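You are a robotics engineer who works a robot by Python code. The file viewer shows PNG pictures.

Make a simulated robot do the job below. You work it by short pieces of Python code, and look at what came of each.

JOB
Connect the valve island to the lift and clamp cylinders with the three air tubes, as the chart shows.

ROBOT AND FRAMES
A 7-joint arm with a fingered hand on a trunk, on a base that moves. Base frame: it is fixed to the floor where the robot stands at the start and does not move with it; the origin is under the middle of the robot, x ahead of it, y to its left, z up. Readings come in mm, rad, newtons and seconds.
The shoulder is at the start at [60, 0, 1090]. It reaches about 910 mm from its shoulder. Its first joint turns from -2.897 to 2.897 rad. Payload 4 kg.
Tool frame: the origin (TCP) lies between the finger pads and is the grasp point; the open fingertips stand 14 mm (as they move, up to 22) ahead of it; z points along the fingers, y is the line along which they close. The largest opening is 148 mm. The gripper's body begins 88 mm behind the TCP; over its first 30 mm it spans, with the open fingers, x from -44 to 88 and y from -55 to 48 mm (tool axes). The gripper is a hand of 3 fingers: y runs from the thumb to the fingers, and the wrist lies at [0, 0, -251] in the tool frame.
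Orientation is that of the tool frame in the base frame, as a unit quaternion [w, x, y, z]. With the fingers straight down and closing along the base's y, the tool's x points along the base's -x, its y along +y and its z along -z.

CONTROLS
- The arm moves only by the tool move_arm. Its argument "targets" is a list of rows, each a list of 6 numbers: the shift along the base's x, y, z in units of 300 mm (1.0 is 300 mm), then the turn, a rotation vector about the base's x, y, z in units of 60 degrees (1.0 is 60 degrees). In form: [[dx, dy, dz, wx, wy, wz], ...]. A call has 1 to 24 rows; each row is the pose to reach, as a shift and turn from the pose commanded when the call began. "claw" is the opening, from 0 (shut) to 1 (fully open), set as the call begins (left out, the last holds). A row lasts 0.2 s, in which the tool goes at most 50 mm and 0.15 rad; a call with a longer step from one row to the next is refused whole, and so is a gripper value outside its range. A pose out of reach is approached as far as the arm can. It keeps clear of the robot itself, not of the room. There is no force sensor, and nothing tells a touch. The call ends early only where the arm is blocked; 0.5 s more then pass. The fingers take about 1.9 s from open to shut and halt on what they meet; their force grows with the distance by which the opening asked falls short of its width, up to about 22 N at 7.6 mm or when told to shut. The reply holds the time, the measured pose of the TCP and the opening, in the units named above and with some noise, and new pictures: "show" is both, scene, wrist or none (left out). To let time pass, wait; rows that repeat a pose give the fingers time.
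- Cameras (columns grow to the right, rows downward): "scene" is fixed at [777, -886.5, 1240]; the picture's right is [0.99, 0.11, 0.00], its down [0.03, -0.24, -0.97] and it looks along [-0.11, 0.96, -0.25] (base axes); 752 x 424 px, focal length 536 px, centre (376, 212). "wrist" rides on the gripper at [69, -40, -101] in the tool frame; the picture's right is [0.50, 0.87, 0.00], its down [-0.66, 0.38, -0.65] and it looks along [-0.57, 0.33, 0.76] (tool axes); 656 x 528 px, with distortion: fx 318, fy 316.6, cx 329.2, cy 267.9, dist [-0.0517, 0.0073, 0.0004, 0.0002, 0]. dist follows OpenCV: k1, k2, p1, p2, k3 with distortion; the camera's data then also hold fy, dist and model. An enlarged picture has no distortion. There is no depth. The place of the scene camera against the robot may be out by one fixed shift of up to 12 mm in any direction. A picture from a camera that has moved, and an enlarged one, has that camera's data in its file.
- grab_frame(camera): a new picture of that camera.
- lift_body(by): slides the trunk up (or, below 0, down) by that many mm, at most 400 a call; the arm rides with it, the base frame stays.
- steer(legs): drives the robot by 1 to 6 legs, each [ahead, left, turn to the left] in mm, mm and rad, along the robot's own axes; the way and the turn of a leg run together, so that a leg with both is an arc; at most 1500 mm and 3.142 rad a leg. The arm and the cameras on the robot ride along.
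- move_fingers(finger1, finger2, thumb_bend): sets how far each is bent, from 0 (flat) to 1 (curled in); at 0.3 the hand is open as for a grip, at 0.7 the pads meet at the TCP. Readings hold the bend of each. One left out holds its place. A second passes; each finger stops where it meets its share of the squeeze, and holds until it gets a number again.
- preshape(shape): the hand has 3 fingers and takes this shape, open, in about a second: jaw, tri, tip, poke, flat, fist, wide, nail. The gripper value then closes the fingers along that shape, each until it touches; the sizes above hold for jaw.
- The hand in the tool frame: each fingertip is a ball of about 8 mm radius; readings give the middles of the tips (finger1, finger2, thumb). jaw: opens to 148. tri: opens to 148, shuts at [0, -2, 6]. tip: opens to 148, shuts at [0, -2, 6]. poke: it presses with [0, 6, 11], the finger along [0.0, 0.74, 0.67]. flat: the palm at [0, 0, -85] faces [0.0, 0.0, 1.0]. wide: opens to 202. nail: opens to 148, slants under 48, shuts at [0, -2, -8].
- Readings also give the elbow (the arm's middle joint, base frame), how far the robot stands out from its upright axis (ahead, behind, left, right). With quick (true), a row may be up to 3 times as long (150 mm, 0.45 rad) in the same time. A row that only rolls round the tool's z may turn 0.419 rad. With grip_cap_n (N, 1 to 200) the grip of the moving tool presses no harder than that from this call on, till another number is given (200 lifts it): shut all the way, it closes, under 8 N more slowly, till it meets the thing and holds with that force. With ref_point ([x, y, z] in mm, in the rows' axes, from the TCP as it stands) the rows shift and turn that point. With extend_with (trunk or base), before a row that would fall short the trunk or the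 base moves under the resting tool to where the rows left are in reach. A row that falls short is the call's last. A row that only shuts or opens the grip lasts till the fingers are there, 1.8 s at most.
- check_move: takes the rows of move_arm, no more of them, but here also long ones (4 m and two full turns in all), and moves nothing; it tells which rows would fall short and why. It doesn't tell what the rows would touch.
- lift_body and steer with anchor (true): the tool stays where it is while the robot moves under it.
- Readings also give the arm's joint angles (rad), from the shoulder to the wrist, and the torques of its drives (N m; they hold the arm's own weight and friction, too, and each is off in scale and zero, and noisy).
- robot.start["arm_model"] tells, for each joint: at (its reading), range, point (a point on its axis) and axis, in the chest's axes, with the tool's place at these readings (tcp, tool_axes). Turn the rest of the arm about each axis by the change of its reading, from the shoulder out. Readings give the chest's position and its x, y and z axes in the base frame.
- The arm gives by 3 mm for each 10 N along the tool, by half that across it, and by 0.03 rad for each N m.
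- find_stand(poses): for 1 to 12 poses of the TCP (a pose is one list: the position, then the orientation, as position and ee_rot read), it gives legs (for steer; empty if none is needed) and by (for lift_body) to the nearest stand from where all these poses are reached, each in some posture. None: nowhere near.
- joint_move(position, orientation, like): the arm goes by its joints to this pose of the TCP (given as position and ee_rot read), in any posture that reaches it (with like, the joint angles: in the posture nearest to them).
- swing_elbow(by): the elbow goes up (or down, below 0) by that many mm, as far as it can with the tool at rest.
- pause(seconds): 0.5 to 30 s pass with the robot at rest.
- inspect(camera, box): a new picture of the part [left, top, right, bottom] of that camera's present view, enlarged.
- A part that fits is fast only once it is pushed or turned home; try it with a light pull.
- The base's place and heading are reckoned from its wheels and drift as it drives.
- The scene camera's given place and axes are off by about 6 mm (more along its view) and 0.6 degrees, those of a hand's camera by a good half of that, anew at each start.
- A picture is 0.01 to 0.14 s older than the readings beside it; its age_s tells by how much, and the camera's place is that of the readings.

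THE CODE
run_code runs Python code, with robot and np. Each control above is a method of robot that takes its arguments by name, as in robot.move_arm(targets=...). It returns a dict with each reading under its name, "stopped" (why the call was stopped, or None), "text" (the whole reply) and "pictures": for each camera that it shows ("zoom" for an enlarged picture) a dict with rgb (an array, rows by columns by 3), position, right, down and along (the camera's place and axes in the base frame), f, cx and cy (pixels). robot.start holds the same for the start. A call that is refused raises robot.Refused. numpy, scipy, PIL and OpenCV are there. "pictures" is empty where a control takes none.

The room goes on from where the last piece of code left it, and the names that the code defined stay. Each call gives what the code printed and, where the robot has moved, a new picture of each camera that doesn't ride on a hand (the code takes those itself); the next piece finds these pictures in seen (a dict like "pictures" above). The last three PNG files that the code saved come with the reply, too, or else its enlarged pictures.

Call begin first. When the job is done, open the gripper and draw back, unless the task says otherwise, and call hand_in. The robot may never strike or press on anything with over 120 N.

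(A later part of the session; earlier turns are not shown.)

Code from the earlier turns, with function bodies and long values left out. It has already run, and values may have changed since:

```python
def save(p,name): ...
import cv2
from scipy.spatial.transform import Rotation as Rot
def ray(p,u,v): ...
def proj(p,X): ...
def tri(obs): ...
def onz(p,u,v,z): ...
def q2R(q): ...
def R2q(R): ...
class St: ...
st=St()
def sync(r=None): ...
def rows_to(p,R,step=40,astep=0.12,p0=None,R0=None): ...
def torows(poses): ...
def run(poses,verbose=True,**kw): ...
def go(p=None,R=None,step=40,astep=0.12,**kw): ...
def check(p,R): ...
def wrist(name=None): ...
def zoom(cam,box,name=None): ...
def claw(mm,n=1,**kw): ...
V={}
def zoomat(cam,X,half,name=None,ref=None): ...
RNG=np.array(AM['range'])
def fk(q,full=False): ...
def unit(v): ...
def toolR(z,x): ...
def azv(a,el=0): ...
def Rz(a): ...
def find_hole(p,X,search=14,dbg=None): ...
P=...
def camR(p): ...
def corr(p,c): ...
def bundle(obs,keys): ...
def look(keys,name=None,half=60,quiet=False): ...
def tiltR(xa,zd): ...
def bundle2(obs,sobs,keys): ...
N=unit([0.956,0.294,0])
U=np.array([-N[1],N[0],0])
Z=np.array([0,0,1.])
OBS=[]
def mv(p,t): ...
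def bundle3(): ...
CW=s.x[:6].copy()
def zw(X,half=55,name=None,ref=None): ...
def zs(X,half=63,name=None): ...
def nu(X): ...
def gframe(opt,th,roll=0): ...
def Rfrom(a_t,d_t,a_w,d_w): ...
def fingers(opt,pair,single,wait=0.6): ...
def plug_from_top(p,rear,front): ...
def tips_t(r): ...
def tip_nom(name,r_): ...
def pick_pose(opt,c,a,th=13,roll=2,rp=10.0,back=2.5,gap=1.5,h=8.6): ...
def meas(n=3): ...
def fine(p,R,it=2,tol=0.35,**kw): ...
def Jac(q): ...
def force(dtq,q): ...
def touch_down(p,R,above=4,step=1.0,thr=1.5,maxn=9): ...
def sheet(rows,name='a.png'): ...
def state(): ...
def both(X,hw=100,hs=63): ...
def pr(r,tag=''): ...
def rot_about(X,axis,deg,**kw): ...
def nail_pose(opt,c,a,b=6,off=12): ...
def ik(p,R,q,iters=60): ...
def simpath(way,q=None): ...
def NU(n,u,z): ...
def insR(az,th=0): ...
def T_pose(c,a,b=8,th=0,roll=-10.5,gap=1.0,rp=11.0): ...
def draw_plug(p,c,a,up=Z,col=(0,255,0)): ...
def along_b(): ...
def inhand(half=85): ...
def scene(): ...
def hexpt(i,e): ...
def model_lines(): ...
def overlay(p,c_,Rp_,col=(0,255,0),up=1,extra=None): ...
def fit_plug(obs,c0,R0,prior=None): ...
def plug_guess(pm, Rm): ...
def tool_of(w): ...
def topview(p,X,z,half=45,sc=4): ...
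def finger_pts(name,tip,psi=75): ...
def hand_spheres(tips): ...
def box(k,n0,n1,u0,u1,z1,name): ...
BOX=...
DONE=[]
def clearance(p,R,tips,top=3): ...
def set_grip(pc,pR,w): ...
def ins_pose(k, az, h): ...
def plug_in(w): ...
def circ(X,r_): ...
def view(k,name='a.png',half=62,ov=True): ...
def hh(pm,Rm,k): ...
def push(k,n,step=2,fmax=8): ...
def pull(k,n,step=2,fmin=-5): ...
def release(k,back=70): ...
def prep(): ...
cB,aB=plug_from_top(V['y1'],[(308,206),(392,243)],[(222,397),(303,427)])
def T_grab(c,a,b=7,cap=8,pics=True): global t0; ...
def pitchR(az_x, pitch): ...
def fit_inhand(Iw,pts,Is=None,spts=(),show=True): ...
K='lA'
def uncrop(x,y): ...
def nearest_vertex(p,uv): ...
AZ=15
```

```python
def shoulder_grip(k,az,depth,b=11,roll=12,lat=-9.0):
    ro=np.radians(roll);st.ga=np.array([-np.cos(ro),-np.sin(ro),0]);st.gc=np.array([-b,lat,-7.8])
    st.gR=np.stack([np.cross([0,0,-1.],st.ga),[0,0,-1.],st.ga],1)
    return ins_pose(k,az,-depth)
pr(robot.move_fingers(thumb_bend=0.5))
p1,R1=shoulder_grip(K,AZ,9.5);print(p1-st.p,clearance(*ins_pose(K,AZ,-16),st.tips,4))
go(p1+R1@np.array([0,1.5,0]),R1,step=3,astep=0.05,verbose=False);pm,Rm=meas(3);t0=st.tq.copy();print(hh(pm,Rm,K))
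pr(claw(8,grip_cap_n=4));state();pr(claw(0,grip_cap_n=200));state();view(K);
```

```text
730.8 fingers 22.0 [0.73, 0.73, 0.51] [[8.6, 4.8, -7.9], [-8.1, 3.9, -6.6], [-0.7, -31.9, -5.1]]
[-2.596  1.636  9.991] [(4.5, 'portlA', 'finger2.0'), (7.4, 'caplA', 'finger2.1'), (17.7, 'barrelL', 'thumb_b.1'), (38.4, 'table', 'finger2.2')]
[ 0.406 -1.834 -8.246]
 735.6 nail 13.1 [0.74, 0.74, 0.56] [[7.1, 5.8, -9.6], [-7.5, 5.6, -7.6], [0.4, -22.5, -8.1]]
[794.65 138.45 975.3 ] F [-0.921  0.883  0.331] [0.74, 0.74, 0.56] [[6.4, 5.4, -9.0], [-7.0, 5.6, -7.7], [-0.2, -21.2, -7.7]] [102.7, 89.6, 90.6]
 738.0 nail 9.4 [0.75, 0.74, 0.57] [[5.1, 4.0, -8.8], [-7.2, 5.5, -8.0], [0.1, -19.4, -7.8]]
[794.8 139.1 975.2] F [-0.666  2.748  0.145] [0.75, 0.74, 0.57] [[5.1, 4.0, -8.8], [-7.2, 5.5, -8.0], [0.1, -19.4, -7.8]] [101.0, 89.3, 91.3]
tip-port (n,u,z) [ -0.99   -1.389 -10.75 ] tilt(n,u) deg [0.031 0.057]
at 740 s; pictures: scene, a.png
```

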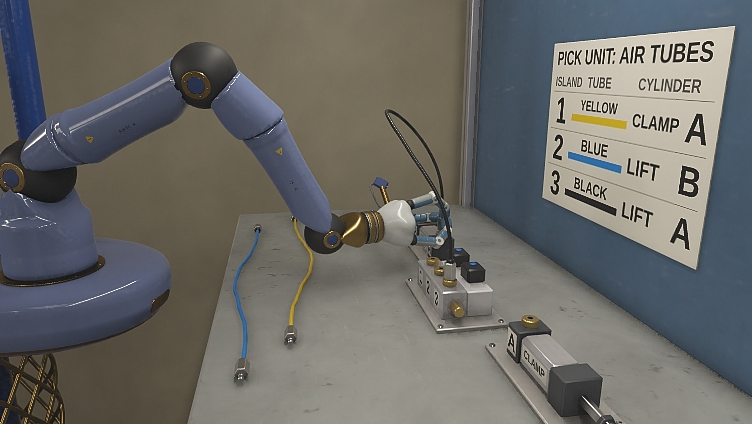

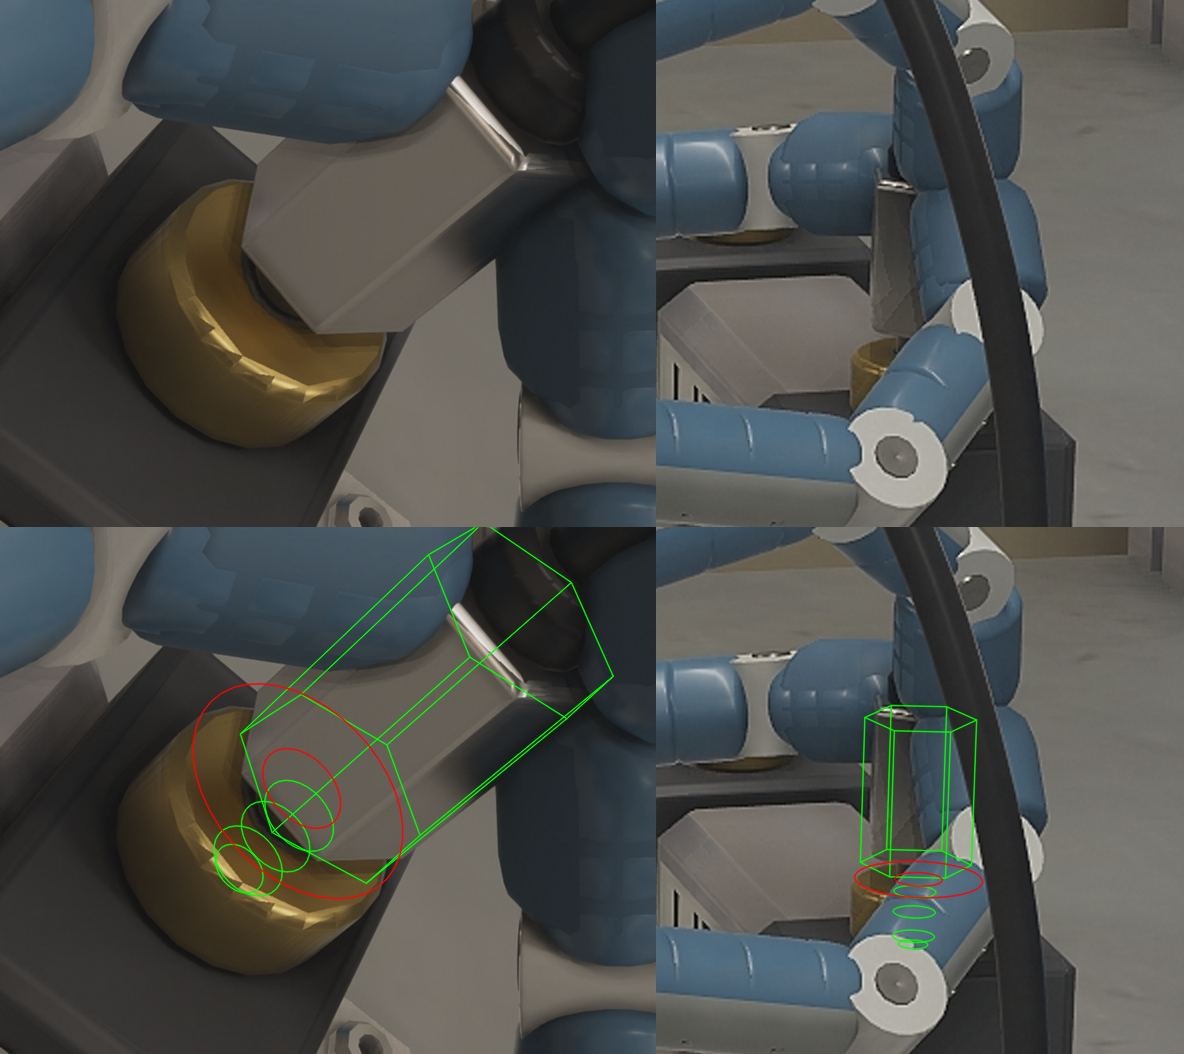

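```python
def push2(k,n,step=2,fmax=8,gain=0.3):
    F=force(st.tq-t0,st.r['joint angles'])
    for i in range(n):
        lat=np.clip(F*gain,-0.8,0.8)*[1,1,0]*(np.linalg.norm(F[:2])>1)
        go(st.p-[0,0,step]+lat,verbose=False);pm,Rm=meas(2);F=force(st.tq-t0,st.r['joint angles'])
        print('cmd h %.1f'%hh(st.p,st.R,k)[2],'meas',hh(pm,Rm,k).round(1),'F',nu(F).round(1),st.tips.round(1).tolist())
        if F[2]>fmax: break
push2(K,9,2,22);view(K,ov=False);
```

```text
cmd h -11.2 meas [ 0.2 -0.2 -8. ] F [0.  2.1 2.5] [[5.1, 4.0, -8.8], [-5.7, 6.8, -8.5], [0.1, -19.4, -7.8]]
cmd h -13.2 meas [ 0.5  0.1 -9. ] F [-0.2  2.4  6.2] [[5.1, 4.0, -8.8], [-5.7, 6.8, -8.5], [0.1, -19.4, -7.8]]
cmd h -15.2 meas [ -1.1   1.  -10.6] F [-0.4  1.7  9.5] [[6.4, 4.4, -8.7], [-5.5, 6.4, -8.4], [-0.6, -19.2, -8.0]]
cmd h -17.2 meas [  0.7   2.3 -10.9] F [-0.5  1.9 12.1] [[6.4, 4.4, -8.7], [-5.5, 6.4, -8.4], [-0.6, -19.2, -8.0]]
cmd h -19.2 meas [  1.6   1.9 -14.3] F [-0.9  1.4 10.3] [[6.4, 4.4, -8.7], [-5.5, 6.4, -8.4], [-0.6, -19.2, -8.0]]
cmd h -21.2 meas [ -0.4   2.1 -14.6] F [ 0.4 -0.1 12.1] [[6.4, 4.4, -8.7], [-5.5, 6.4, -8.4], [-0.6, -19.2, -8.0]]
cmd h -23.2 meas [ -0.4   2.1 -14.9] F [ 0.9  0.5 14.4] [[6.4, 4.4, -8.7], [-5.5, 6.4, -8.4], [-0.6, -19.2, -8.0]]
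cmd h -25.2 meas [  0.4   2.6 -16.1] F [-1.   1.  18.4] [[6.7, 5.0, -8.9], [-5.5, 6.4, -8.4], [-0.6, -19.2, -8.0]]
cmd h -27.2 meas [  0.6   1.  -16.7] F [-1.4  0.4 21.4] [[6.7, 5.1, -8.2], [-3.7, 7.1, -7.4], [-0.6, -19.2, -8.0]]
tip-port (n,u,z) [ -0.524   1.944 -18.296] tilt(n,u) deg [0.507 0.32 ]
at 754 s; pictures: scene, a.png
```

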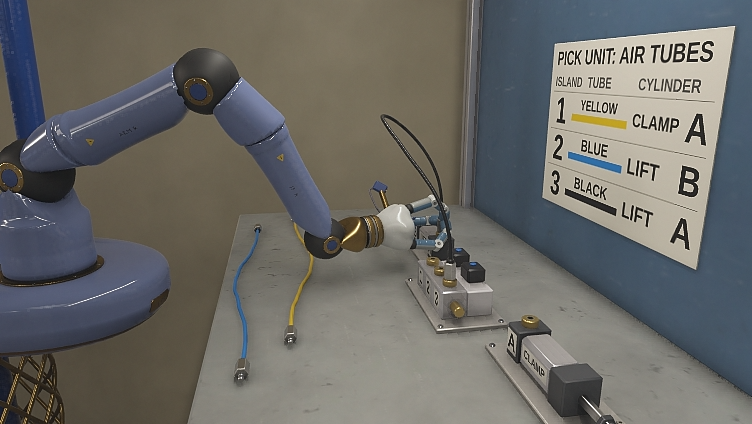

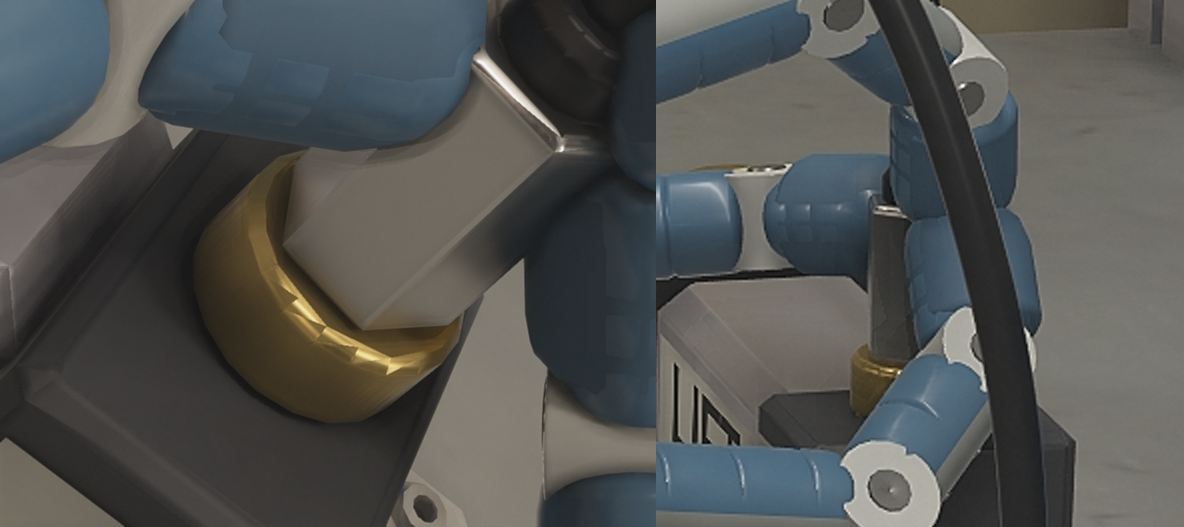

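```python
go(st.p+[0,0,10],step=3,verbose=False)
pull(K,5,2,-3.5);z1,z2=view(K,'b.png',ov=False)
def release(k,back=70):
    go(st.p-[0,0,1.5],verbose=False)
    pr(claw(8,grip_cap_n=1));pr(claw(24,grip_cap_n=4))
    tips=np.array(st.r['fingertips']);tips[2]=[0,-29,-4];cl=clearance(st.p+[0,0,5],st.R,tips,3);print(cl)
    go(st.p+[0,0,5],verbose=False)
    pr(robot.move_fingers(thumb_bend=0.52));pr(robot.pause(seconds=0.5))
    go(st.p+st.R@np.array([0,2,0])+[0,0,2],verbose=False)
    go(st.p-st.R[:,2]*30+[0,0,3],step=8,verbose=False)
    go(st.p-st.R[:,2]*(back-30)+[0,0,10],step=15,verbose=False)
    DONE.append(k)
release(K)
sheet([[wrist(),zs(P[K]+Z*15)]])
```

```text
cmd h -15.2 meas [ -0.5   1.2 -15.2] F [ 0.5 -2.3 -1.2]
cmd h -13.2 meas [  0.1   3.  -15.7] F [-0.3 -2.6 -4.3]
tip-port (n,u,z) [ -0.056   2.264 -14.739] tilt(n,u) deg [ 0.08  -0.009]
 759.5 nail 9.5 [0.73, 0.72, 0.6] [[8.1, 7.6, -7.5], [-9.3, 9.3, -6.6], [-0.1, -16.8, -6.5]]
 761.1 nail 25.3 [0.68, 0.69, 0.56] [[19.0, 10.3, -7.4], [-17.6, 9.5, -7.9], [0.0, -20.8, -7.6]]
[(6.7, 'portlA', 'finger2.0'), (10.1, 'caplA', 'finger2.1'), (23.1, 'barrelL', 'thumb_b.1')]
 763.3 fingers 26.0 [0.7, 0.69, 0.53] [[16.9, 10.7, -9.3], [-17.6, 9.5, -7.9], [0.2, -28.3, -6.8]]
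 763.8 fingers 26.1 [0.7, 0.69, 0.53] [[16.9, 10.7, -9.3], [-17.6, 9.5, -7.9], [0.2, -28.3, -6.8]]
at 767 s; pictures: scene, b.png, a.png
```

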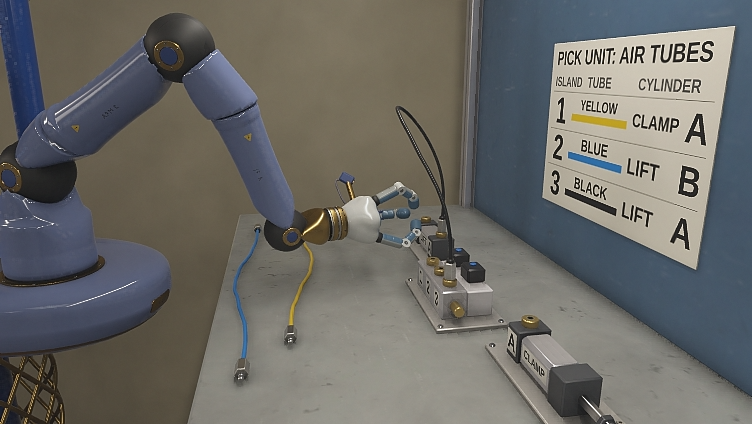

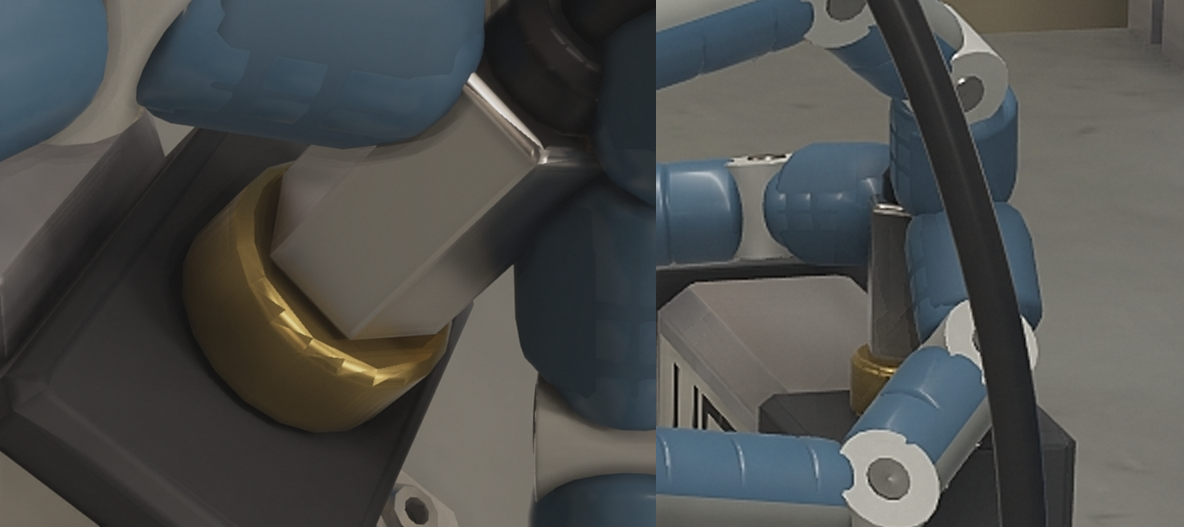

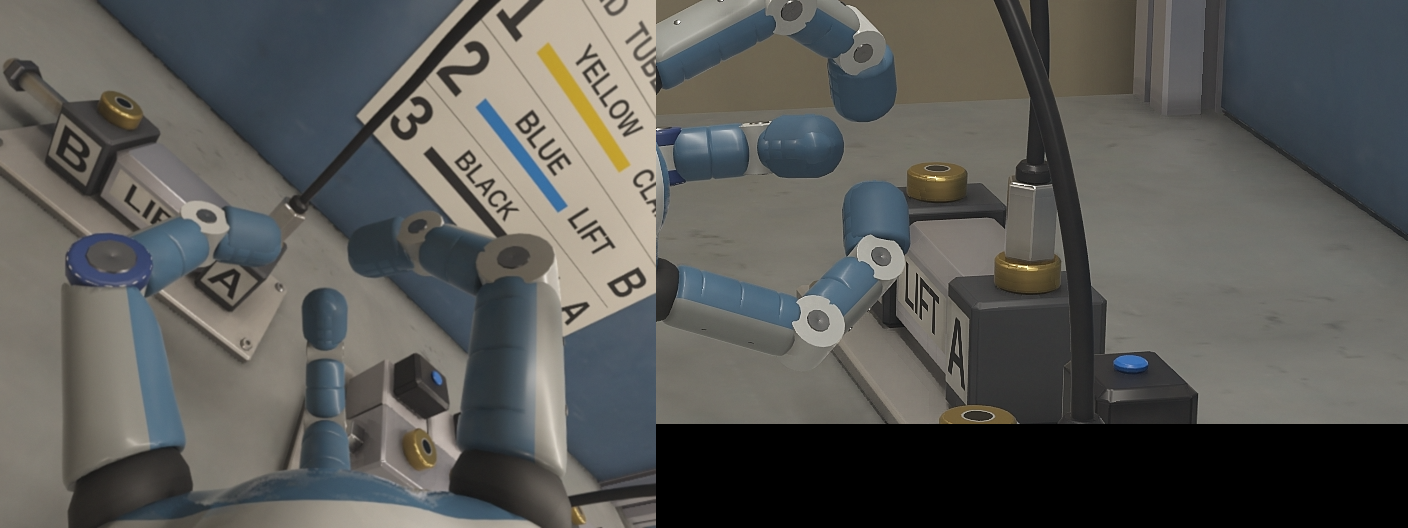

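```python
TIPS=np.array([[5.5,5,-9],[-6.1,4.5,-9.2],[0.2,-21.3,-8.2]])
def azscan(k,azs,depth=9):
    for az in azs:
        shoulder_grip(k,az,0,b=2,roll=0,lat=-8.4);c1=clearance(*ins_pose(k,az,-depth),TIPS,2)
        shoulder_grip(k,az,0);c2=clearance(*ins_pose(k,az,-16),TIPS,2);print(k,az,c1,c2)
sv=list(DONE)
azscan('lB',range(-80,31,10));azscan('2',range(-60,-9,10));DONE.append('2');azscan('1',range(-60,-9,10));DONE.append('1');azscan('cA',range(-50,61,10));DONE[:]=sv
go(st.p-st.R[:,2]*60+[0,0,20],step=20)
go(NU(570,-60,1040),pitchR(40,45),step=25,astep=0.1)
go(NU(520,0,1030),tiltR(90,-Z),step=25,astep=0.1)
go(NU(480,80,1020),tiltR(190,-Z),step=25,astep=0.12)
prep()
go(cB+NU(-10,-10,55),tiltR(286,-Z));robot.pause(seconds=0.5)
w=corr(wrist(),CW);V['y1']=zw(cB,60,None,w);sheet([[w,draw_plug(V['y1'],cB,aB)]])
```

```text
lB -80 [(-4.1, 'caplB', 'finger2.1'), (0.3, 'portlB', 'finger2.0')] [(3.6, 'caplB', 'finger2.1'), (4.8, 'portlB', 'finger2.0')]
lB -70 [(-3.5, 'caplB', 'finger2.1'), (0.3, 'portlB', 'finger2.0')] [(4.0, 'caplB', 'finger2.1'), (4.8, 'portlB', 'finger2.0')]
lB -60 [(-3.5, 'caplB', 'finger2.1'), (0.3, 'portlB', 'finger2.0')] [(3.7, 'caplB', 'finger2.1'), (4.8, 'portlB', 'finger2.0')]
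lB -50 [(-4.4, 'caplB', 'finger2.1'), (0.3, 'portlB', 'finger2.0')] [(3.0, 'caplB', 'finger2.1'), (4.8, 'portlB', 'finger2.0')]
lB -40 [(-5.7, 'caplB', 'finger2.1'), (-1.2, 'barrelL', 'finger2.1')] [(2.0, 'caplB', 'finger2.1'), (4.8, 'portlB', 'finger2.0')]
lB -30 [(-6.3, 'caplB', 'finger2.1'), (-2.7, 'barrelL', 'finger2.1')] [(1.4, 'caplB', 'finger2.1'), (4.8, 'barrelL', 'finger2.1')]
lB -20 [(-4.1, 'barrelL', 'finger2.1'), (-3.8, 'caplB', 'finger2.1')] [(2.5, 'barrelL', 'finger2.1'), (2.7, 'caplB', 'finger2.1')]
lB -10 [(-7.1, 'barrelL', 'finger2.1'), (-1.0, 'caplB', 'finger2.1')] [(-0.1, 'barrelL', 'finger2.1'), (4.8, 'portlB', 'finger2.0')]
lB 0 [(-8.6, 'barrelL', 'finger2.1'), (0.3, 'portlB', 'finger2.0')] [(-3.5, 'barrelL', 'finger2.1'), (4.8, 'portlB', 'finger2.0')]
lB 10 [(-10.7, 'barrelL', 'finger2.1'), (0.3, 'portlB', 'finger2.0')] [(-7.9, 'barrelL', 'finger2.1'), (4.8, 'portlB', 'finger2.0')]
lB 20 [(-14.4, 'barrelL', 'finger2.1'), (0.3, 'portlB', 'finger2.0')] [(-12.5, 'barrelL', 'finger2.2'), (4.8, 'portlB', 'finger2.0')]
lB 30 [(-19.3, 'barrelL', 'finger2.2'), (0.3, 'portlB', 'finger2.0')] [(-12.5, 'barrelL', 'finger2.2'), (4.8, 'portlB', 'finger2.0')]
2 -60 [(-1.7, 'manif', 'finger2.1'), (-1.4, 'sol1', 'thumb_b.2')] [(-8.6, 'sol1', 'thumb_b.2'), (4.8, 'port2', 'finger2.0')]
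2 -50 [(-2.5, 'manif', 'finger2.1'), (0.3, 'port2', 'finger2.0')] [(0.7, 'sol1', 'thumb_b.1'), (4.7, 'manif', 'finger2.1')]
2 -40 [(-3.4, 'manif', 'finger2.1'), (0.3, 'port2', 'finger2.0')] [(3.3, 'port1', 'thumb_b.1'), (3.5, 'manif', 'finger2.1')]
2 -30 [(-4.8, 'manif', 'finger2.1'), (0.3, 'port2', 'finger2.0')] [(1.8, 'manif', 'finger2.1'), (2.4, 'port1', 'thumb_b.1')]
2 -20 [(-7.2, 'manif', 'finger2.1'), (0.3, 'port2', 'finger2.0')] [(-0.0, 'manif', 'finger2.1'), (3.0, 'port1', 'thumb_b.1')]
2 -10 [(-7.5, 'manif', 'finger2.1'), (0.3, 'port2', 'finger2.0')] [(-2.5, 'manif', 'finger2.1'), (3.8, 'port1', 'thumb_b.1')]
1 -60 [(-1.8, 'manif', 'finger2.1'), (0.3, 'port1', 'finger2.0')] [(-2.8, 'sol1', 'thumb_b.1'), (4.8, 'port1', 'finger2.0')]
1 -50 [(-2.5, 'manif', 'finger2.1'), (0.3, 'port1', 'finger2.0')] [(2.7, 'sol1', 'thumb_b.1'), (4.7, 'manif', 'finger2.1')]
1 -40 [(-3.4, 'manif', 'finger2.1'), (0.3, 'port1', 'finger2.0')] [(3.5, 'manif', 'finger2.1'), (4.8, 'port1', 'finger2.0')]
1 -30 [(-4.8, 'manif', 'finger2.1'), (0.3, 'port1', 'finger2.0')] [(1.7, 'manif', 'finger2.1'), (4.8, 'port1', 'finger2.0')]
1 -20 [(-7.2, 'manif', 'finger2.1'), (0.3, 'port1', 'finger2.0')] [(-0.1, 'manif', 'finger2.1'), (4.8, 'port1', 'finger2.0')]
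1 -10 [(-7.5, 'manif', 'finger2.1'), (0.3, 'port1', 'finger2.0')] [(-2.6, 'manif', 'finger2.1'), (4.8, 'port1', 'finger2.0')]
cA -50 [(-4.7, 'capcA', 'finger2.1'), (0.3, 'portcA', 'finger2.0')] [(2.3, 'capcA', 'finger2.1'), (4.8, 'portcA', 'finger2.0')]
cA -40 [(-6.2, 'capcA', 'finger2.1'), (-1.3, 'barrelC', 'finger2.1')] [(1.2, 'capcA', 'finger2.1'), (4.8, 'portcA', 'finger2.0')]
cA -30 [(-7.1, 'capcA', 'finger2.1'), (-3.6, 'barrelC', 'finger2.1')] [(0.9, 'capcA', 'finger2.1'), (4.0, 'barrelC', 'finger2.1')]
cA -20 [(-4.6, 'barrelC', 'finger2.1'), (-4.1, 'capcA', 'finger2.1')] [(1.7, 'barrelC', 'finger2.1'), (2.3, 'capcA', 'finger2.1')]
cA -10 [(-7.9, 'barrelC', 'finger2.1'), (-1.2, 'capcA', 'finger2.1')] [(-0.9, 'barrelC', 'finger2.1'), (4.8, 'portcA', 'finger2.0')]
cA 0 [(-8.9, 'barrelC', 'finger2.1'), (0.3, 'capcA', 'finger2.1')] [(-4.2, 'barrelC', 'finger2.1'), (4.8, 'portcA', 'finger2.0')]
cA 10 [(-11.6, 'barrelC', 'finger2.1'), (0.3, 'portcA', 'finger2.0')] [(-8.3, 'barrelC', 'finger2.1'), (4.8, 'portcA', 'finger2.0')]
cA 20 [(-15.2, 'barrelC', 'finger2.1'), (0.3, 'portcA', 'finger2.0')] [(-13.3, 'barrelC', 'finger2.2'), (4.8, 'portcA', 'finger2.0')]
cA 30 [(-19.7, 'barrelC', 'finger2.2'), (0.3, 'portcA', 'finger2.0')] [(-13.3, 'barrelC', 'finger2.2'), (4.8, 'portcA', 'finger2.0')]
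cA 40 [(-23.5, 'barrelC', 'finger2.2'), (-0.4, 'capcA', 'finger2.1')] [(-13.3, 'barrelC', 'finger2.2'), (4.8, 'portcA', 'finger2.0')]
cA 50 [(-21.6, 'barrelC', 'finger2.2'), (-1.8, 'capcA', 'finger2.1')] [(-13.3, 'barrelC', 'finger2.2'), (-1.6, 'capcB', 'palm')]
cA 60 [(-19.7, 'barrelC', 'finger2.2'), (-11.8, 'capcB', 'palm')] [(-11.7, 'barrelC', 'finger2.2'), (-10.6, 'capcB', 'palm')]
t 768.2 pos [683.3, 70.1, 1009.0] err [-0.583 -0.843 -0.247] ea 0.002 open 26.0 q [0.225, 0.749, 0.321, 2.232, -0.553, -1.299, 1.272]
t 770.4 pos [562.1, 109.0, 1040.5] err [-0.355 -1.2    0.5  ] ea 0.005 open 26.0 q [0.426, 0.087, 0.716, 2.302, -1.717, -0.248, 2.953]
t 775.3 pos [496.9, 153.3, 1030.5] err [-0.128  0.448  0.5  ] ea 0.002 open 26.0 q [-1.529, 1.021, -1.653, 1.745, -2.128, -1.548, 2.906]
t 778.7 pos [434.2, 217.5, 1020.6] err [-1.079 -0.06   0.6  ] ea 0.010 open 26.0 q [-1.742, 0.754, -1.414, 1.794, -2.368, -1.3, 1.518]
 783.3 nail 10.0 [0.74, 0.74, 0.6] [[10.1, 5.5, -10.0], [-8.5, 5.3, -9.4], [0.1, -14.5, -8.8]]
 787.0 fingers 28.9 [0.73, 0.73, 0.44] [[9.9, 5.7, -7.9], [-10.1, 5.7, -7.9], [-0.7, -36.8, -3.0]]
t 790.2 pos [344.0, 291.0, 944.4] err [-0.768 -0.405  1.4  ] ea 0.008 open 29.2 q [-1.77, 0.609, -0.949, 1.883, -2.536, -0.963, 0.255]
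at 791 s; pictures: scene, a.png
```

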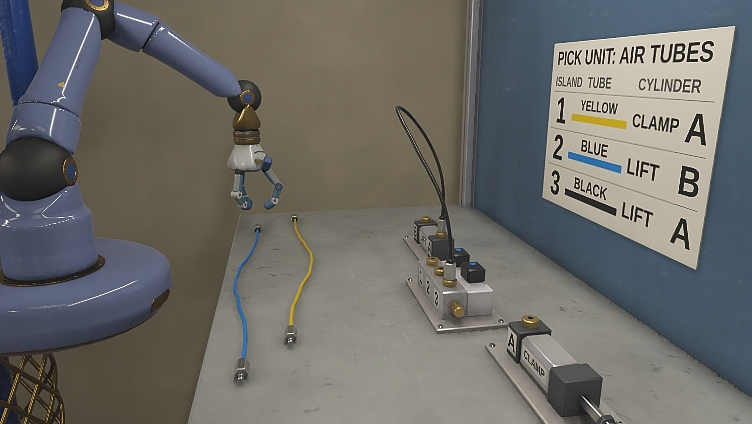

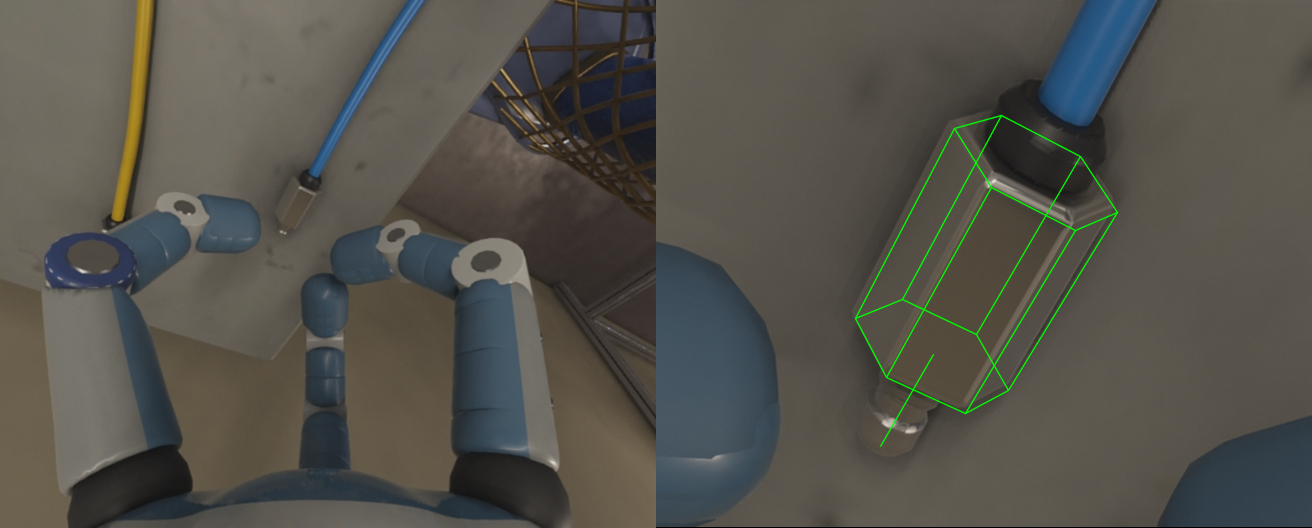

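```python
def maxdepth(k,az,tips=TIPS,tilt=0):
    for d in np.arange(0,16,0.5):
        p,R=ins_tilt(k,az,-d,tilt)
        if clearance(p,R,tips,1)[0][0]<0: return d-0.5,clearance(p,R,tips,1)[0][1:]
    return 16,None
def ins_tilt(k,az,h,tilt):
    # tilt>0 rolls the hand about the stem tip so that the lower finger rises
    p,R=ins_pose(k,az,h);tip=P[k]+Z*h;Q=Rot.from_rotvec(-R[:,2]*np.radians(tilt)).as_matrix()
    return tip+Q@(p-tip),Q@R
for b in (2,4):
    shoulder_grip('lB',0,0,b=b,roll=0,lat=-8.4)
    for k,az in (('lB',-65),('lB',-50),('2',-42),('2',-50),('cA',-50),('cA',-60)): print(b,k,az,[maxdepth(k,az,tilt=t) for t in (0,5)])
way=[(cB+[0,0,-8],tiltR(286,-Z)),(cB+[0,0,100],tiltR(286,-Z)),(NU(580,130,1040),insR(-80,55)),(NU(700,60,1050),insR(-68,20)),(P['lB']+[0,0,80],insR(-65)),(P['lB']+[0,0,18],insR(-65))]
print('flipped');simpath(way)
print('normal');simpath(way,q=[-0.887,0.417,0.192,1.895,-0.105,0.84,-2.224]);
```

```text
2 lB -65 [(np.float64(3.5), ('caplB', 'finger2.1')), (np.float64(6.0), ('caplB', 'finger2.1'))]
2 lB -50 [(np.float64(3.0), ('caplB', 'finger2.1')), (np.float64(5.0), ('caplB', 'finger2.1'))]
2 2 -42 [(np.float64(4.5), ('manif', 'finger2.1')), (np.float64(6.5), ('manif', 'finger2.1'))]
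2 2 -50 [(np.float64(6.0), ('manif', 'finger2.1')), (np.float64(7.5), ('manif', 'finger2.1'))]
2 cA -50 [(np.float64(2.5), ('capcA', 'finger2.1')), (np.float64(4.5), ('capcA', 'finger2.1'))]
2 cA -60 [(np.float64(-0.5), ('port3', 'wrist')), (np.float64(-0.5), ('port3', 'wrist'))]
4 lB -65 [(np.float64(5.5), ('caplB', 'finger2.1')), (np.float64(7.5), ('caplB', 'finger2.1'))]
4 lB -50 [(np.float64(5.0), ('caplB', 'finger2.1')), (np.float64(7.0), ('caplB', 'finger2.1'))]
4 2 -42 [(np.float64(6.5), ('manif', 'finger2.1')), (np.float64(8.0), ('manif', 'finger2.1'))]
4 2 -50 [(np.float64(8.0), ('manif', 'finger2.1')), (np.float64(9.5), ('manif', 'finger2.1'))]
4 cA -50 [(np.float64(4.5), ('capcA', 'finger2.1')), (np.float64(6.5), ('capcA', 'finger2.1'))]
4 cA -60 [(np.float64(-0.5), ('port3', 'wrist')), (np.float64(-0.5), ('port3', 'wrist'))]
flipped
[351. 304. 880.] [-1.69  0.76 -0.86  1.87 -2.39 -0.88  0.17] err 0.0 elbow [ 123.  166. 1317.]
[351. 304. 988.] [-1.82  0.62 -1.07  1.77 -2.53 -1.12  0.27] err 0.0 elbow [ 103.  127. 1353.]
[ 516.  295. 1040.] [-1.44  1.14 -1.24  0.93 -2.72 -1.65  0.08] err 0.1 elbow [ 199.  218. 1222.]
[ 651.  263. 1050.] [-1.24  1.53 -1.66  0.58 -2.74 -1.58 -0.09] err 0.0 elbow [ 270.  220. 1109.]
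[ 751.  247. 1025.] [-0.99  1.78 -2.22  0.34 -2.48 -1.52 -0.  ] err 145.6 elbow [ 332.  178. 1042.]
[751. 247. 963.] [-1.01  1.88 -2.15  0.36 -2.54 -1.5   0.09] err 189.8 elbow [ 325.  176. 1008.]
normal
[351. 304. 880.] [-0.89  0.58  0.19  1.87 -0.16  0.71 -2.25] err 0.0 elbow [ 254.   86. 1352.]
[351. 304. 988.] [-0.85  0.4   0.24  1.77 -0.11  0.99 -2.28] err 0.0 elbow [ 226.   43. 1387.]
[ 516.  295. 1040.] [-0.96  0.87  0.1   0.93 -0.59  1.69 -2.55] err 0.0 elbow [ 284.  146. 1281.]
[ 651.  263. 1050.] [-0.99  1.22 -0.14  0.58 -1.04  1.7  -2.85] err 0.1 elbow [ 309.  187. 1172.]
[ 751.  247. 1025.] [-0.83  1.6  -0.36  0.16 -1.12  1.67 -2.95] err 142.6 elbow [ 360.  154. 1045.]
[751. 247. 963.] [-0.83  1.79 -0.64  0.09 -0.87  1.7  -2.99] err 100.0 elbow [358. 137. 988.]
at 791 s; pictures: none, as the robot has not moved
```

```python
ch0=list(st.r['chest position'])
def simat(du,way,q,start,dn=0):
    sp,sR=st.p,st.R;st.p,st.R=start
    st.r['chest position']=list(np.array(ch0)+U*du+N*dn)
    q,e=ik(start[0],start[1],q,200);print('start',q.round(2),e);simpath(way,q)
    st.r['chest position']=ch0;st.p,st.R=sp,sR
way=[(cB+[0,0,-8],tiltR(286,-Z)),(cB+[0,0,100],tiltR(286,-Z)),(NU(580,130,1040),insR(-70,55)),(NU(700,60,1050),insR(-62,20)),(P['lB']+[0,0,80],insR(-62)),(P['lB']+[0,0,18],insR(-62))]
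for du in (160,240):
    print(du);simat(du,way,[-0.887,0.417,0.192,1.895,-0.105,0.84,-2.224],(cB+[0,0,60],tiltR(286,-Z)),dn=15)
```

```text
160
start [-0.57  0.2   0.18  2.2  -0.05  0.74 -2.64] 0.11314817260750577
[351. 304. 880.] [-0.57  0.37  0.18  2.25 -0.12  0.53 -2.58] err 0.0 elbow [ 219.  161. 1392.]
[351. 304. 988.] [-0.5   0.13  0.25  2.15 -0.04  0.87 -2.65] err 0.0 elbow [ 156.  117. 1420.]
[ 516.  295. 1040.] [-0.62  0.46  0.21  1.65 -0.74  1.26 -2.66] err 0.0 elbow [ 235.  184. 1376.]
[ 651.  263. 1050.] [-0.73  0.75  0.01  1.5  -1.33  1.32 -2.5 ] err 0.0 elbow [ 283.  244. 1311.]
[ 751.  247. 1025.] [-0.71  1.14 -0.16  1.11 -1.55  1.37 -2.46] err 0.1 elbow [ 339.  278. 1197.]
[751. 247. 963.] [-0.71  1.28 -0.16  1.04 -1.54  1.38 -2.39] err 0.0 elbow [ 348.  285. 1153.]
240
start [-0.4   0.14  0.11  2.29 -0.02  0.72 -2.89] 0.244770979022782
[351. 304. 880.] [-0.38  0.32  0.14  2.34 -0.09  0.49 -2.83] err 0.0 elbow [ 196.  205. 1399.]
[351. 304. 988.] [-0.3   0.06  0.21  2.23 -0.02  0.85 -2.9 ] err 0.0 elbow [ 119.  172. 1424.]
[ 516.  295. 1040.] [-0.44  0.37  0.23  1.78 -0.78  1.14 -2.74] err 0.0 elbow [ 206.  222. 1391.]
[ 651.  263. 1050.] [-0.57  0.68  0.03  1.64 -1.45  1.21 -2.45] err 0.0 elbow [ 270.  279. 1329.]
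[ 751.  247. 1025.] [-0.57  1.08 -0.13  1.25 -1.68  1.29 -2.36] err 0.1 elbow [ 335.  315. 1218.]
[751. 247. 963.] [-0.58  1.22 -0.14  1.18 -1.68  1.3  -2.29] err 0.0 elbow [ 347.  323. 1174.]
at 791 s; pictures: none, as the robot has not moved
```

```python
import inspect as _i
print(BOX);print(TIPS)
s=scene();save(s['rgb'],'s.png') if False else None
from PIL import Image
Image.fromarray(cv2.resize(s['rgb'],None,fx=2,fy=2,interpolation=cv2.INTER_CUBIC)).save('s.png')
```

```text
[(array([ 712.612, -361.926,  800.   ]), array([ 748.612, -217.926,  934.5  ]), 'manif'), (array([ 748.612, -359.926,  800.   ]), array([ 805.612, -219.926,  932.   ]), 'valves'), (array([ 761.612, -328.926,  800.   ]), array([ 790.612, -296.926,  955.5  ]), 'sol2'), (array([ 761.612, -257.926,  800.   ]), array([ 790.612, -223.926,  955.5  ]), 'sol1'), (array([ 688.612, -385.926,  800.   ]), array([ 815.612, -193.926,  889.   ]), 'plate'), (array([ 723.612, -385.926,  800.   ]), array([ 737.612, -361.926,  918.   ]), 'silencer'), (array([ 768.444, -499.231,  800.   ]), array([ 812.444, -469.231,  934.5  ]), 'capcA'), (array([ 771.444, -584.231,  800.   ]), array([ 809.444, -499.231,  931.5  ]), 'barrelC'), (array([ 768.444, -614.231,  800.   ]), array([ 812.444, -579.231,  934.5  ]), 'capcB'), (array([ 768.577, -111.092,  800.   ]), array([812.577, -81.092, 934.5  ]), 'caplA'), (array([771.577, -81.092, 800.   ]), array([809.577,   3.908, 931.5  ]), 'barrelL'), (array([768.269,   0.441, 800.   ]), array([812.269,  30.441, 934.5  ]), 'caplB'), (array([781.269,  30.441, 800.   ]), array([799.269, 105.441, 920.   ]), 'rod'), (array([-1269.388, -2335.926,   800.   ]), array([2730.612, 1664.074,  880.   ]), 'table')]
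[[  5.5   5.   -9. ]
 [ -6.1   4.5  -9.2]
 [  0.2 -21.3  -8.2]]
at 791 s; pictures: s.png
```

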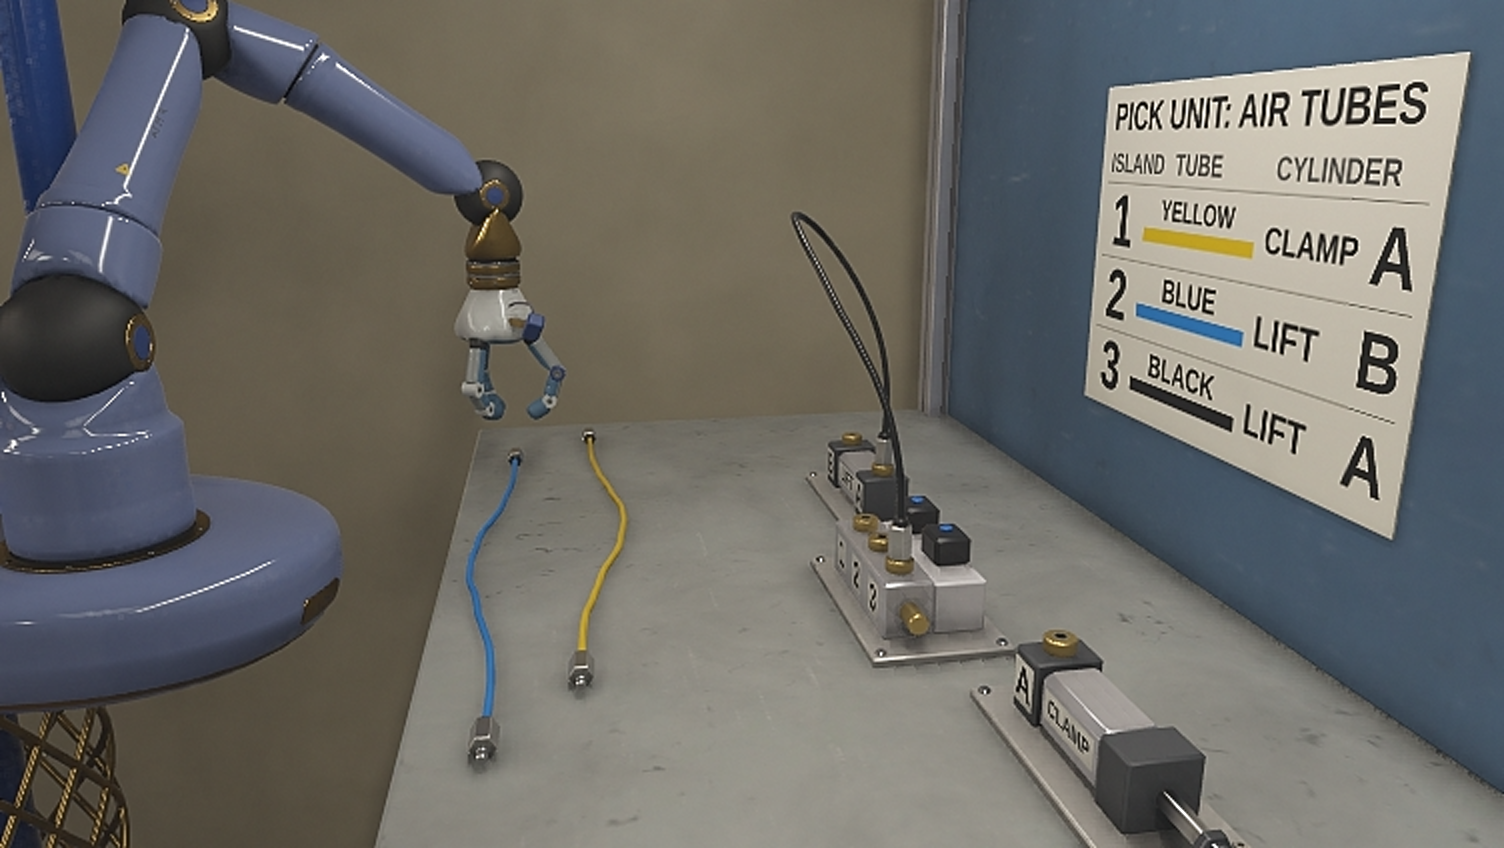

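```python
go(st.p+[0,0,110],step=30)
pt=NU(430,60,1100);Rt=tiltR(286,-Z)
go(pt,Rt,step=30)
q,e=ik(pt,Rt,[-0.887,0.417,0.192,1.895,-0.105,0.84,-2.224],200);print(q,e)
def R2q(R):
    x,y,z,w=Rot.from_matrix(R).as_quat();return [float(w),float(x),float(y),float(z)]
try:
    r=robot.joint_move(position=[float(v) for v in pt],orientation=R2q(Rt),like=[float(v) for v in q]);print(r['text'][:900]);sync()
except robot.Refused as ex: print(ex)
print(st.r['joint angles'],st.p)
```

```text
t 792.0 pos [344.5, 291.0, 1053.2] err [-0.268 -0.405  0.2  ] ea 0.005 open 29.2 q [-1.948, 0.539, -1.232, 1.728, -2.604, -1.262, 0.304]
t 793.7 pos [392.9, 183.3, 1101.1] err [-0.467 -0.446  1.1  ] ea 0.009 open 29.2 q [-2.026, 0.391, -1.536, 1.834, -2.73, -1.314, 0.099]
[-0.601  0.077  0.198  1.83  -0.016  1.236 -2.617] 0.4766561715580432
it found no way there; nothing moved
[-2.026, 0.391, -1.536, 1.834, -2.73, -1.314, 0.099] [ 393.367  183.746 1100.   ]
at 794 s; pictures: scene
```

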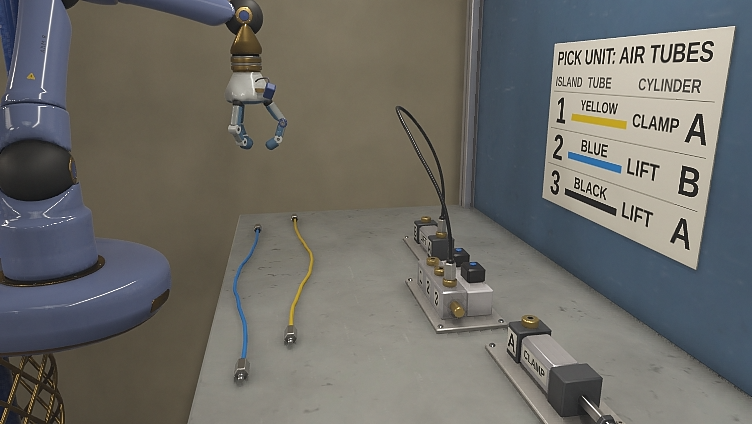

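```python
qa=np.array(st.r['joint angles']);qb=q.copy()
for s_ in np.linspace(0,1,11):
    qq=qa+(qb-qa)*s_;o=fk(qq);print(round(s_,1),qq.round(2),nu(o[0]+st.r['chest position']).round(),nu(o[1][:,2]).round(2))
```

```text
0.0 [-2.03  0.39 -1.54  1.83 -2.73 -1.31  0.1 ] [ 430.   59. 1100.] [-0.    0.01 -1.  ]
0.1 [-1.88  0.36 -1.36  1.83 -2.46 -1.06 -0.17] [ 487.  130. 1097.] [ 0.17  0.29 -0.94]
0.2 [-1.74  0.33 -1.19  1.83 -2.19 -0.8  -0.44] [ 545.  178. 1120.] [ 0.37  0.48 -0.79]
0.3 [-1.6   0.3  -1.02  1.83 -1.92 -0.55 -0.72] [ 602.  192. 1155.] [ 0.57  0.54 -0.62]
0.4 [-1.46  0.27 -0.84  1.83 -1.64 -0.29 -0.99] [ 650.  172. 1186.] [ 0.74  0.47 -0.48]
0.5 [-1.31  0.23 -0.67  1.83 -1.37 -0.04 -1.26] [ 678.  128. 1198.] [ 0.85  0.3  -0.43]
0.6 [-1.17  0.2  -0.5   1.83 -1.1   0.22 -1.53] [ 680.   77. 1188.] [ 0.87  0.1  -0.48]
0.7 [-1.03  0.17 -0.32  1.83 -0.83  0.47 -1.8 ] [ 652.   38. 1159.] [ 0.78 -0.06 -0.63]
0.8 [-0.89  0.14 -0.15  1.83 -0.56  0.73 -2.07] [ 597.   21. 1125.] [ 0.58 -0.13 -0.8 ]
0.9 [-0.74  0.11  0.02  1.83 -0.29  0.98 -2.35] [ 520.   31. 1101.] [ 0.31 -0.1  -0.94]
1.0 [-0.6   0.08  0.2   1.83 -0.02  1.24 -2.62] [ 430.   60. 1100.] [ 0. -0. -1.]
at 794 s; pictures: none, as the robot has not moved
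```

```python
def jmove(qq):
    p_,R_=fk(qq);p_=p_+st.r['chest position']
    r=robot.joint_move(position=[float(v) for v in p_],orientation=R2q(R_),like=[float(v) for v in qq]);sync()
    print(np.round(qq,2),'->',st.r['joint angles'],nu(st.p).round(),st.r['chest position'],r['stopped'])
for s_ in [0.3,0.6,1.0]:
    try: jmove(qa+(qb-qa)*s_)
    except robot.Refused as ex: print(s_,ex);break
```

```text
[-1.6   0.3  -1.02  1.83 -1.92 -0.55 -0.72] -> [-1.578, 0.295, -0.991, 1.826, -1.936, -0.552, -0.702] [ 603.  192. 1154.] [64.9, -85.5, 1089.0] None
[-1.17  0.2  -0.5   1.83 -1.1   0.22 -1.53] -> [-1.22, 0.209, -0.555, 1.833, -1.056, 0.197, -1.569] [ 680.   78. 1187.] [64.9, -85.6, 1089.5] None
[-0.6   0.08  0.2   1.83 -0.02  1.24 -2.62] -> [-0.726, 0.075, 0.068, 1.833, -0.007, 1.234, -2.623] [ 429.   60. 1100.] [64.3, -84.9, 1090.7] None
at 800 s; pictures: scene
```

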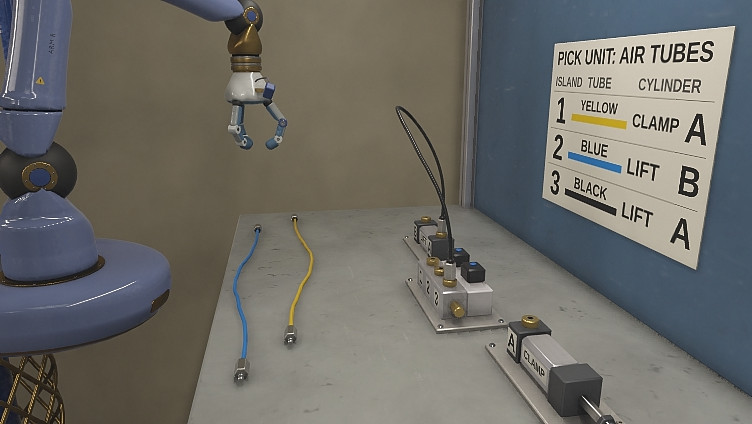

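```python
r=robot.steer(legs=[[-33,157,0]]);print(r['text'][:1500]);sync()
print(nu(st.p),st.r['chest position'],st.r['joint angles'])
```

```text
time_s: 802.1
position: [360.0, 339.0, 1100.2]
ee_rot: [0.0, 0.798, -0.603, 0.001]
opening: 29.2
shape: fingers
bend: [0.73, 0.73, 0.44]
fingertips: [[9.9, 5.7, -7.9], [-10.1, 5.7, -7.9], [-0.3, -37.1, -4.0]]
joint angles: [-0.726, 0.075, 0.068, 1.833, -0.007, 1.234, -2.623]
joint torques: [0.01, -8.61, -0.4, -6.41, -0.16, -0.05, 0.06]
elbow: [139.0, 109.2, 1423.6]
trunk travel left (down, up): [-525.0, 65.0]
robot x, y, heading: [28.0, 66.8, 0.002]
stands out: [407.0, 328.0, 329.0, 323.0]
chest position: [33.2, 70.3, 1089.5]
chest axes: [[1.0, 0.0002, 0.0002], [-0.0002, 1.0, -0.0004], [-0.0002, 0.0004, 1.0]]
[ 442.832  217.961 1100.1  ] [32.5, 67.9, 1089.4] [-0.726, 0.075, 0.068, 1.833, -0.007, 1.234, -2.623]
at 803 s; pictures: scene
```

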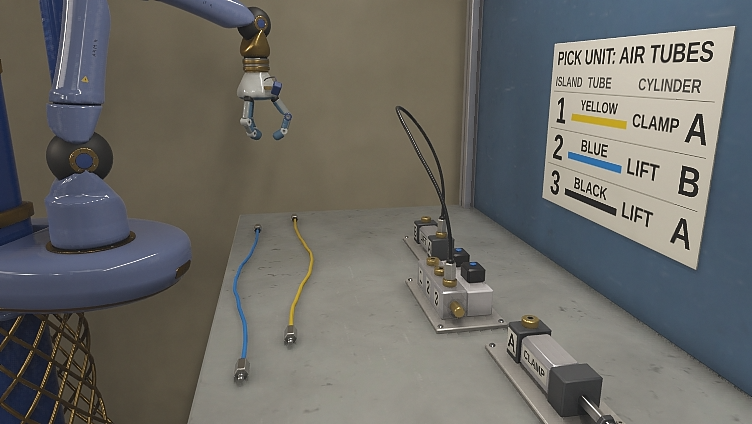

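```python
sync();print(st.p,st.r['chest position'],st.r['robot x, y, heading'])
WAY=[(NU(580,130,1040),insR(-70,55)),(NU(700,60,1050),insR(-62,20)),(P['lB']+[0,0,80],insR(-62)),(P['lB']+[0,0,25],insR(-62))]
q_=simpath([(cB+[0,0,100],tiltR(286,-Z)),(cB+[0,0,5],tiltR(286,-Z)),(cB+[0,0,100],tiltR(286,-Z))]+WAY)
print(RNG)
```

```text
[ 359.3  338.4 1100.1] [32.6, 67.8, 1089.4] [28.0, 66.4, 0.002]
[351. 304. 988.] [-0.69  0.13  0.06  2.14 -0.01  0.87 -2.67] err 0.0 elbow [ 153.  120. 1419.]
[351. 304. 893.] [-0.67  0.33  0.08  2.24 -0.05  0.57 -2.64] err 0.0 elbow [ 204.  160. 1396.]
[351. 304. 988.] [-0.63  0.13  0.12  2.14 -0.02  0.87 -2.66] err 0.0 elbow [ 154.  118. 1419.]
[ 516.  295. 1040.] [-0.72  0.46  0.09  1.64 -0.69  1.25 -2.69] err 0.0 elbow [ 227.  190. 1375.]
[ 651.  263. 1050.] [-0.81  0.76 -0.1   1.49 -1.27  1.28 -2.52] err 0.0 elbow [ 273.  252. 1309.]
[ 751.  247. 1025.] [-0.77  1.16 -0.25  1.09 -1.47  1.33 -2.47] err 0.1 elbow [ 331.  285. 1192.]
[751. 247. 970.] [-0.76  1.28 -0.25  1.03 -1.46  1.34 -2.41] err 0.0 elbow [ 340.  290. 1153.]
[[-2.862  2.862]
 [-1.466  2.059]
 [-2.566  2.566]
 [ 0.035  2.566]
 [-2.862  2.862]
 [-2.007  2.007]
 [-3.002  3.002]]
at 803 s; pictures: scene
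```

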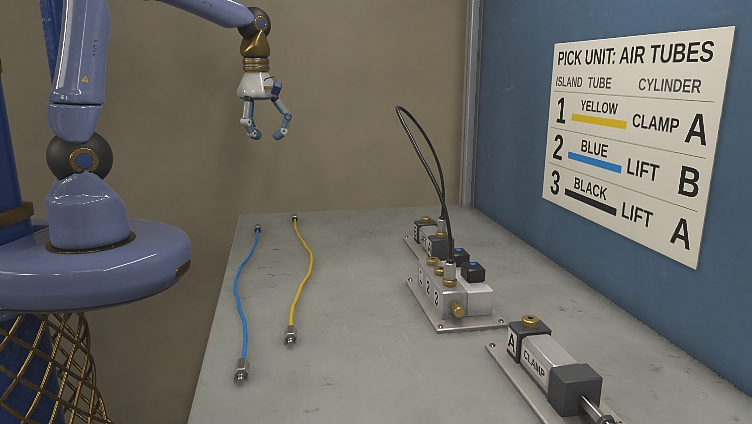

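```python
n0=len(OBS)
go(*WAY[0],step=30,astep=0.1);go(*WAY[1],step=30,astep=0.1);meas(1);look(['lB'])
go(P['lB']+[0,0,80]-azv(17.1-62)*20,insR(-62,20),step=20,astep=0.1);meas(1);look(['lB'])
go(P['lB']+[0,0,60],insR(-62,0),step=20,astep=0.1);meas(1);w=look(['lB'],'w.png')
print(clearance(st.p,st.R,st.tips))
for z,k,uv in OBS[n0:]:
    print(k,nu(onz(corr(z,CW),*uv,P[k][2])-P[k]))
```

```text
t 805.1 pos [517.7, 295.4, 1039.3] err [ 1.536  0.655 -0.7  ] ea 0.006 open 29.2 q [-0.78, 0.459, 0.016, 1.637, -0.656, 1.232, -2.712]
t 807.0 pos [652.7, 263.6, 1050.8] err [1.261 0.489 0.8  ] ea 0.007 open 29.2 q [-0.89, 0.77, -0.222, 1.487, -1.203, 1.223, -2.539]
t 809.6 pos [736.0, 263.8, 1025.6] err [-0.651  2.628  0.638] ea 0.002 open 29.2 q [-0.756, 0.995, -0.209, 1.122, -1.175, 1.187, -2.695]
   lB [318.952 248.183] 7.4 [330.459 263.566]
t 811.8 pos [750.3, 248.5, 1004.1] err [-0.518  1.445 -0.862] ea 0.004 open 29.2 q [-0.824, 1.211, -0.374, 1.082, -1.36, 1.271, -2.457]
   lB [317.695 258.815] 7.9 [329.873 260.924]
[(21.8, 'caplB', 'finger2.2'), (23.4, 'portlB', 'finger2.1'), (36.6, 'barrelL', 'finger2.1')]
lB [ 2.307 -0.312  0.   ]
lB [1.003 0.779 0.   ]
at 812 s; pictures: scene, w.png
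```

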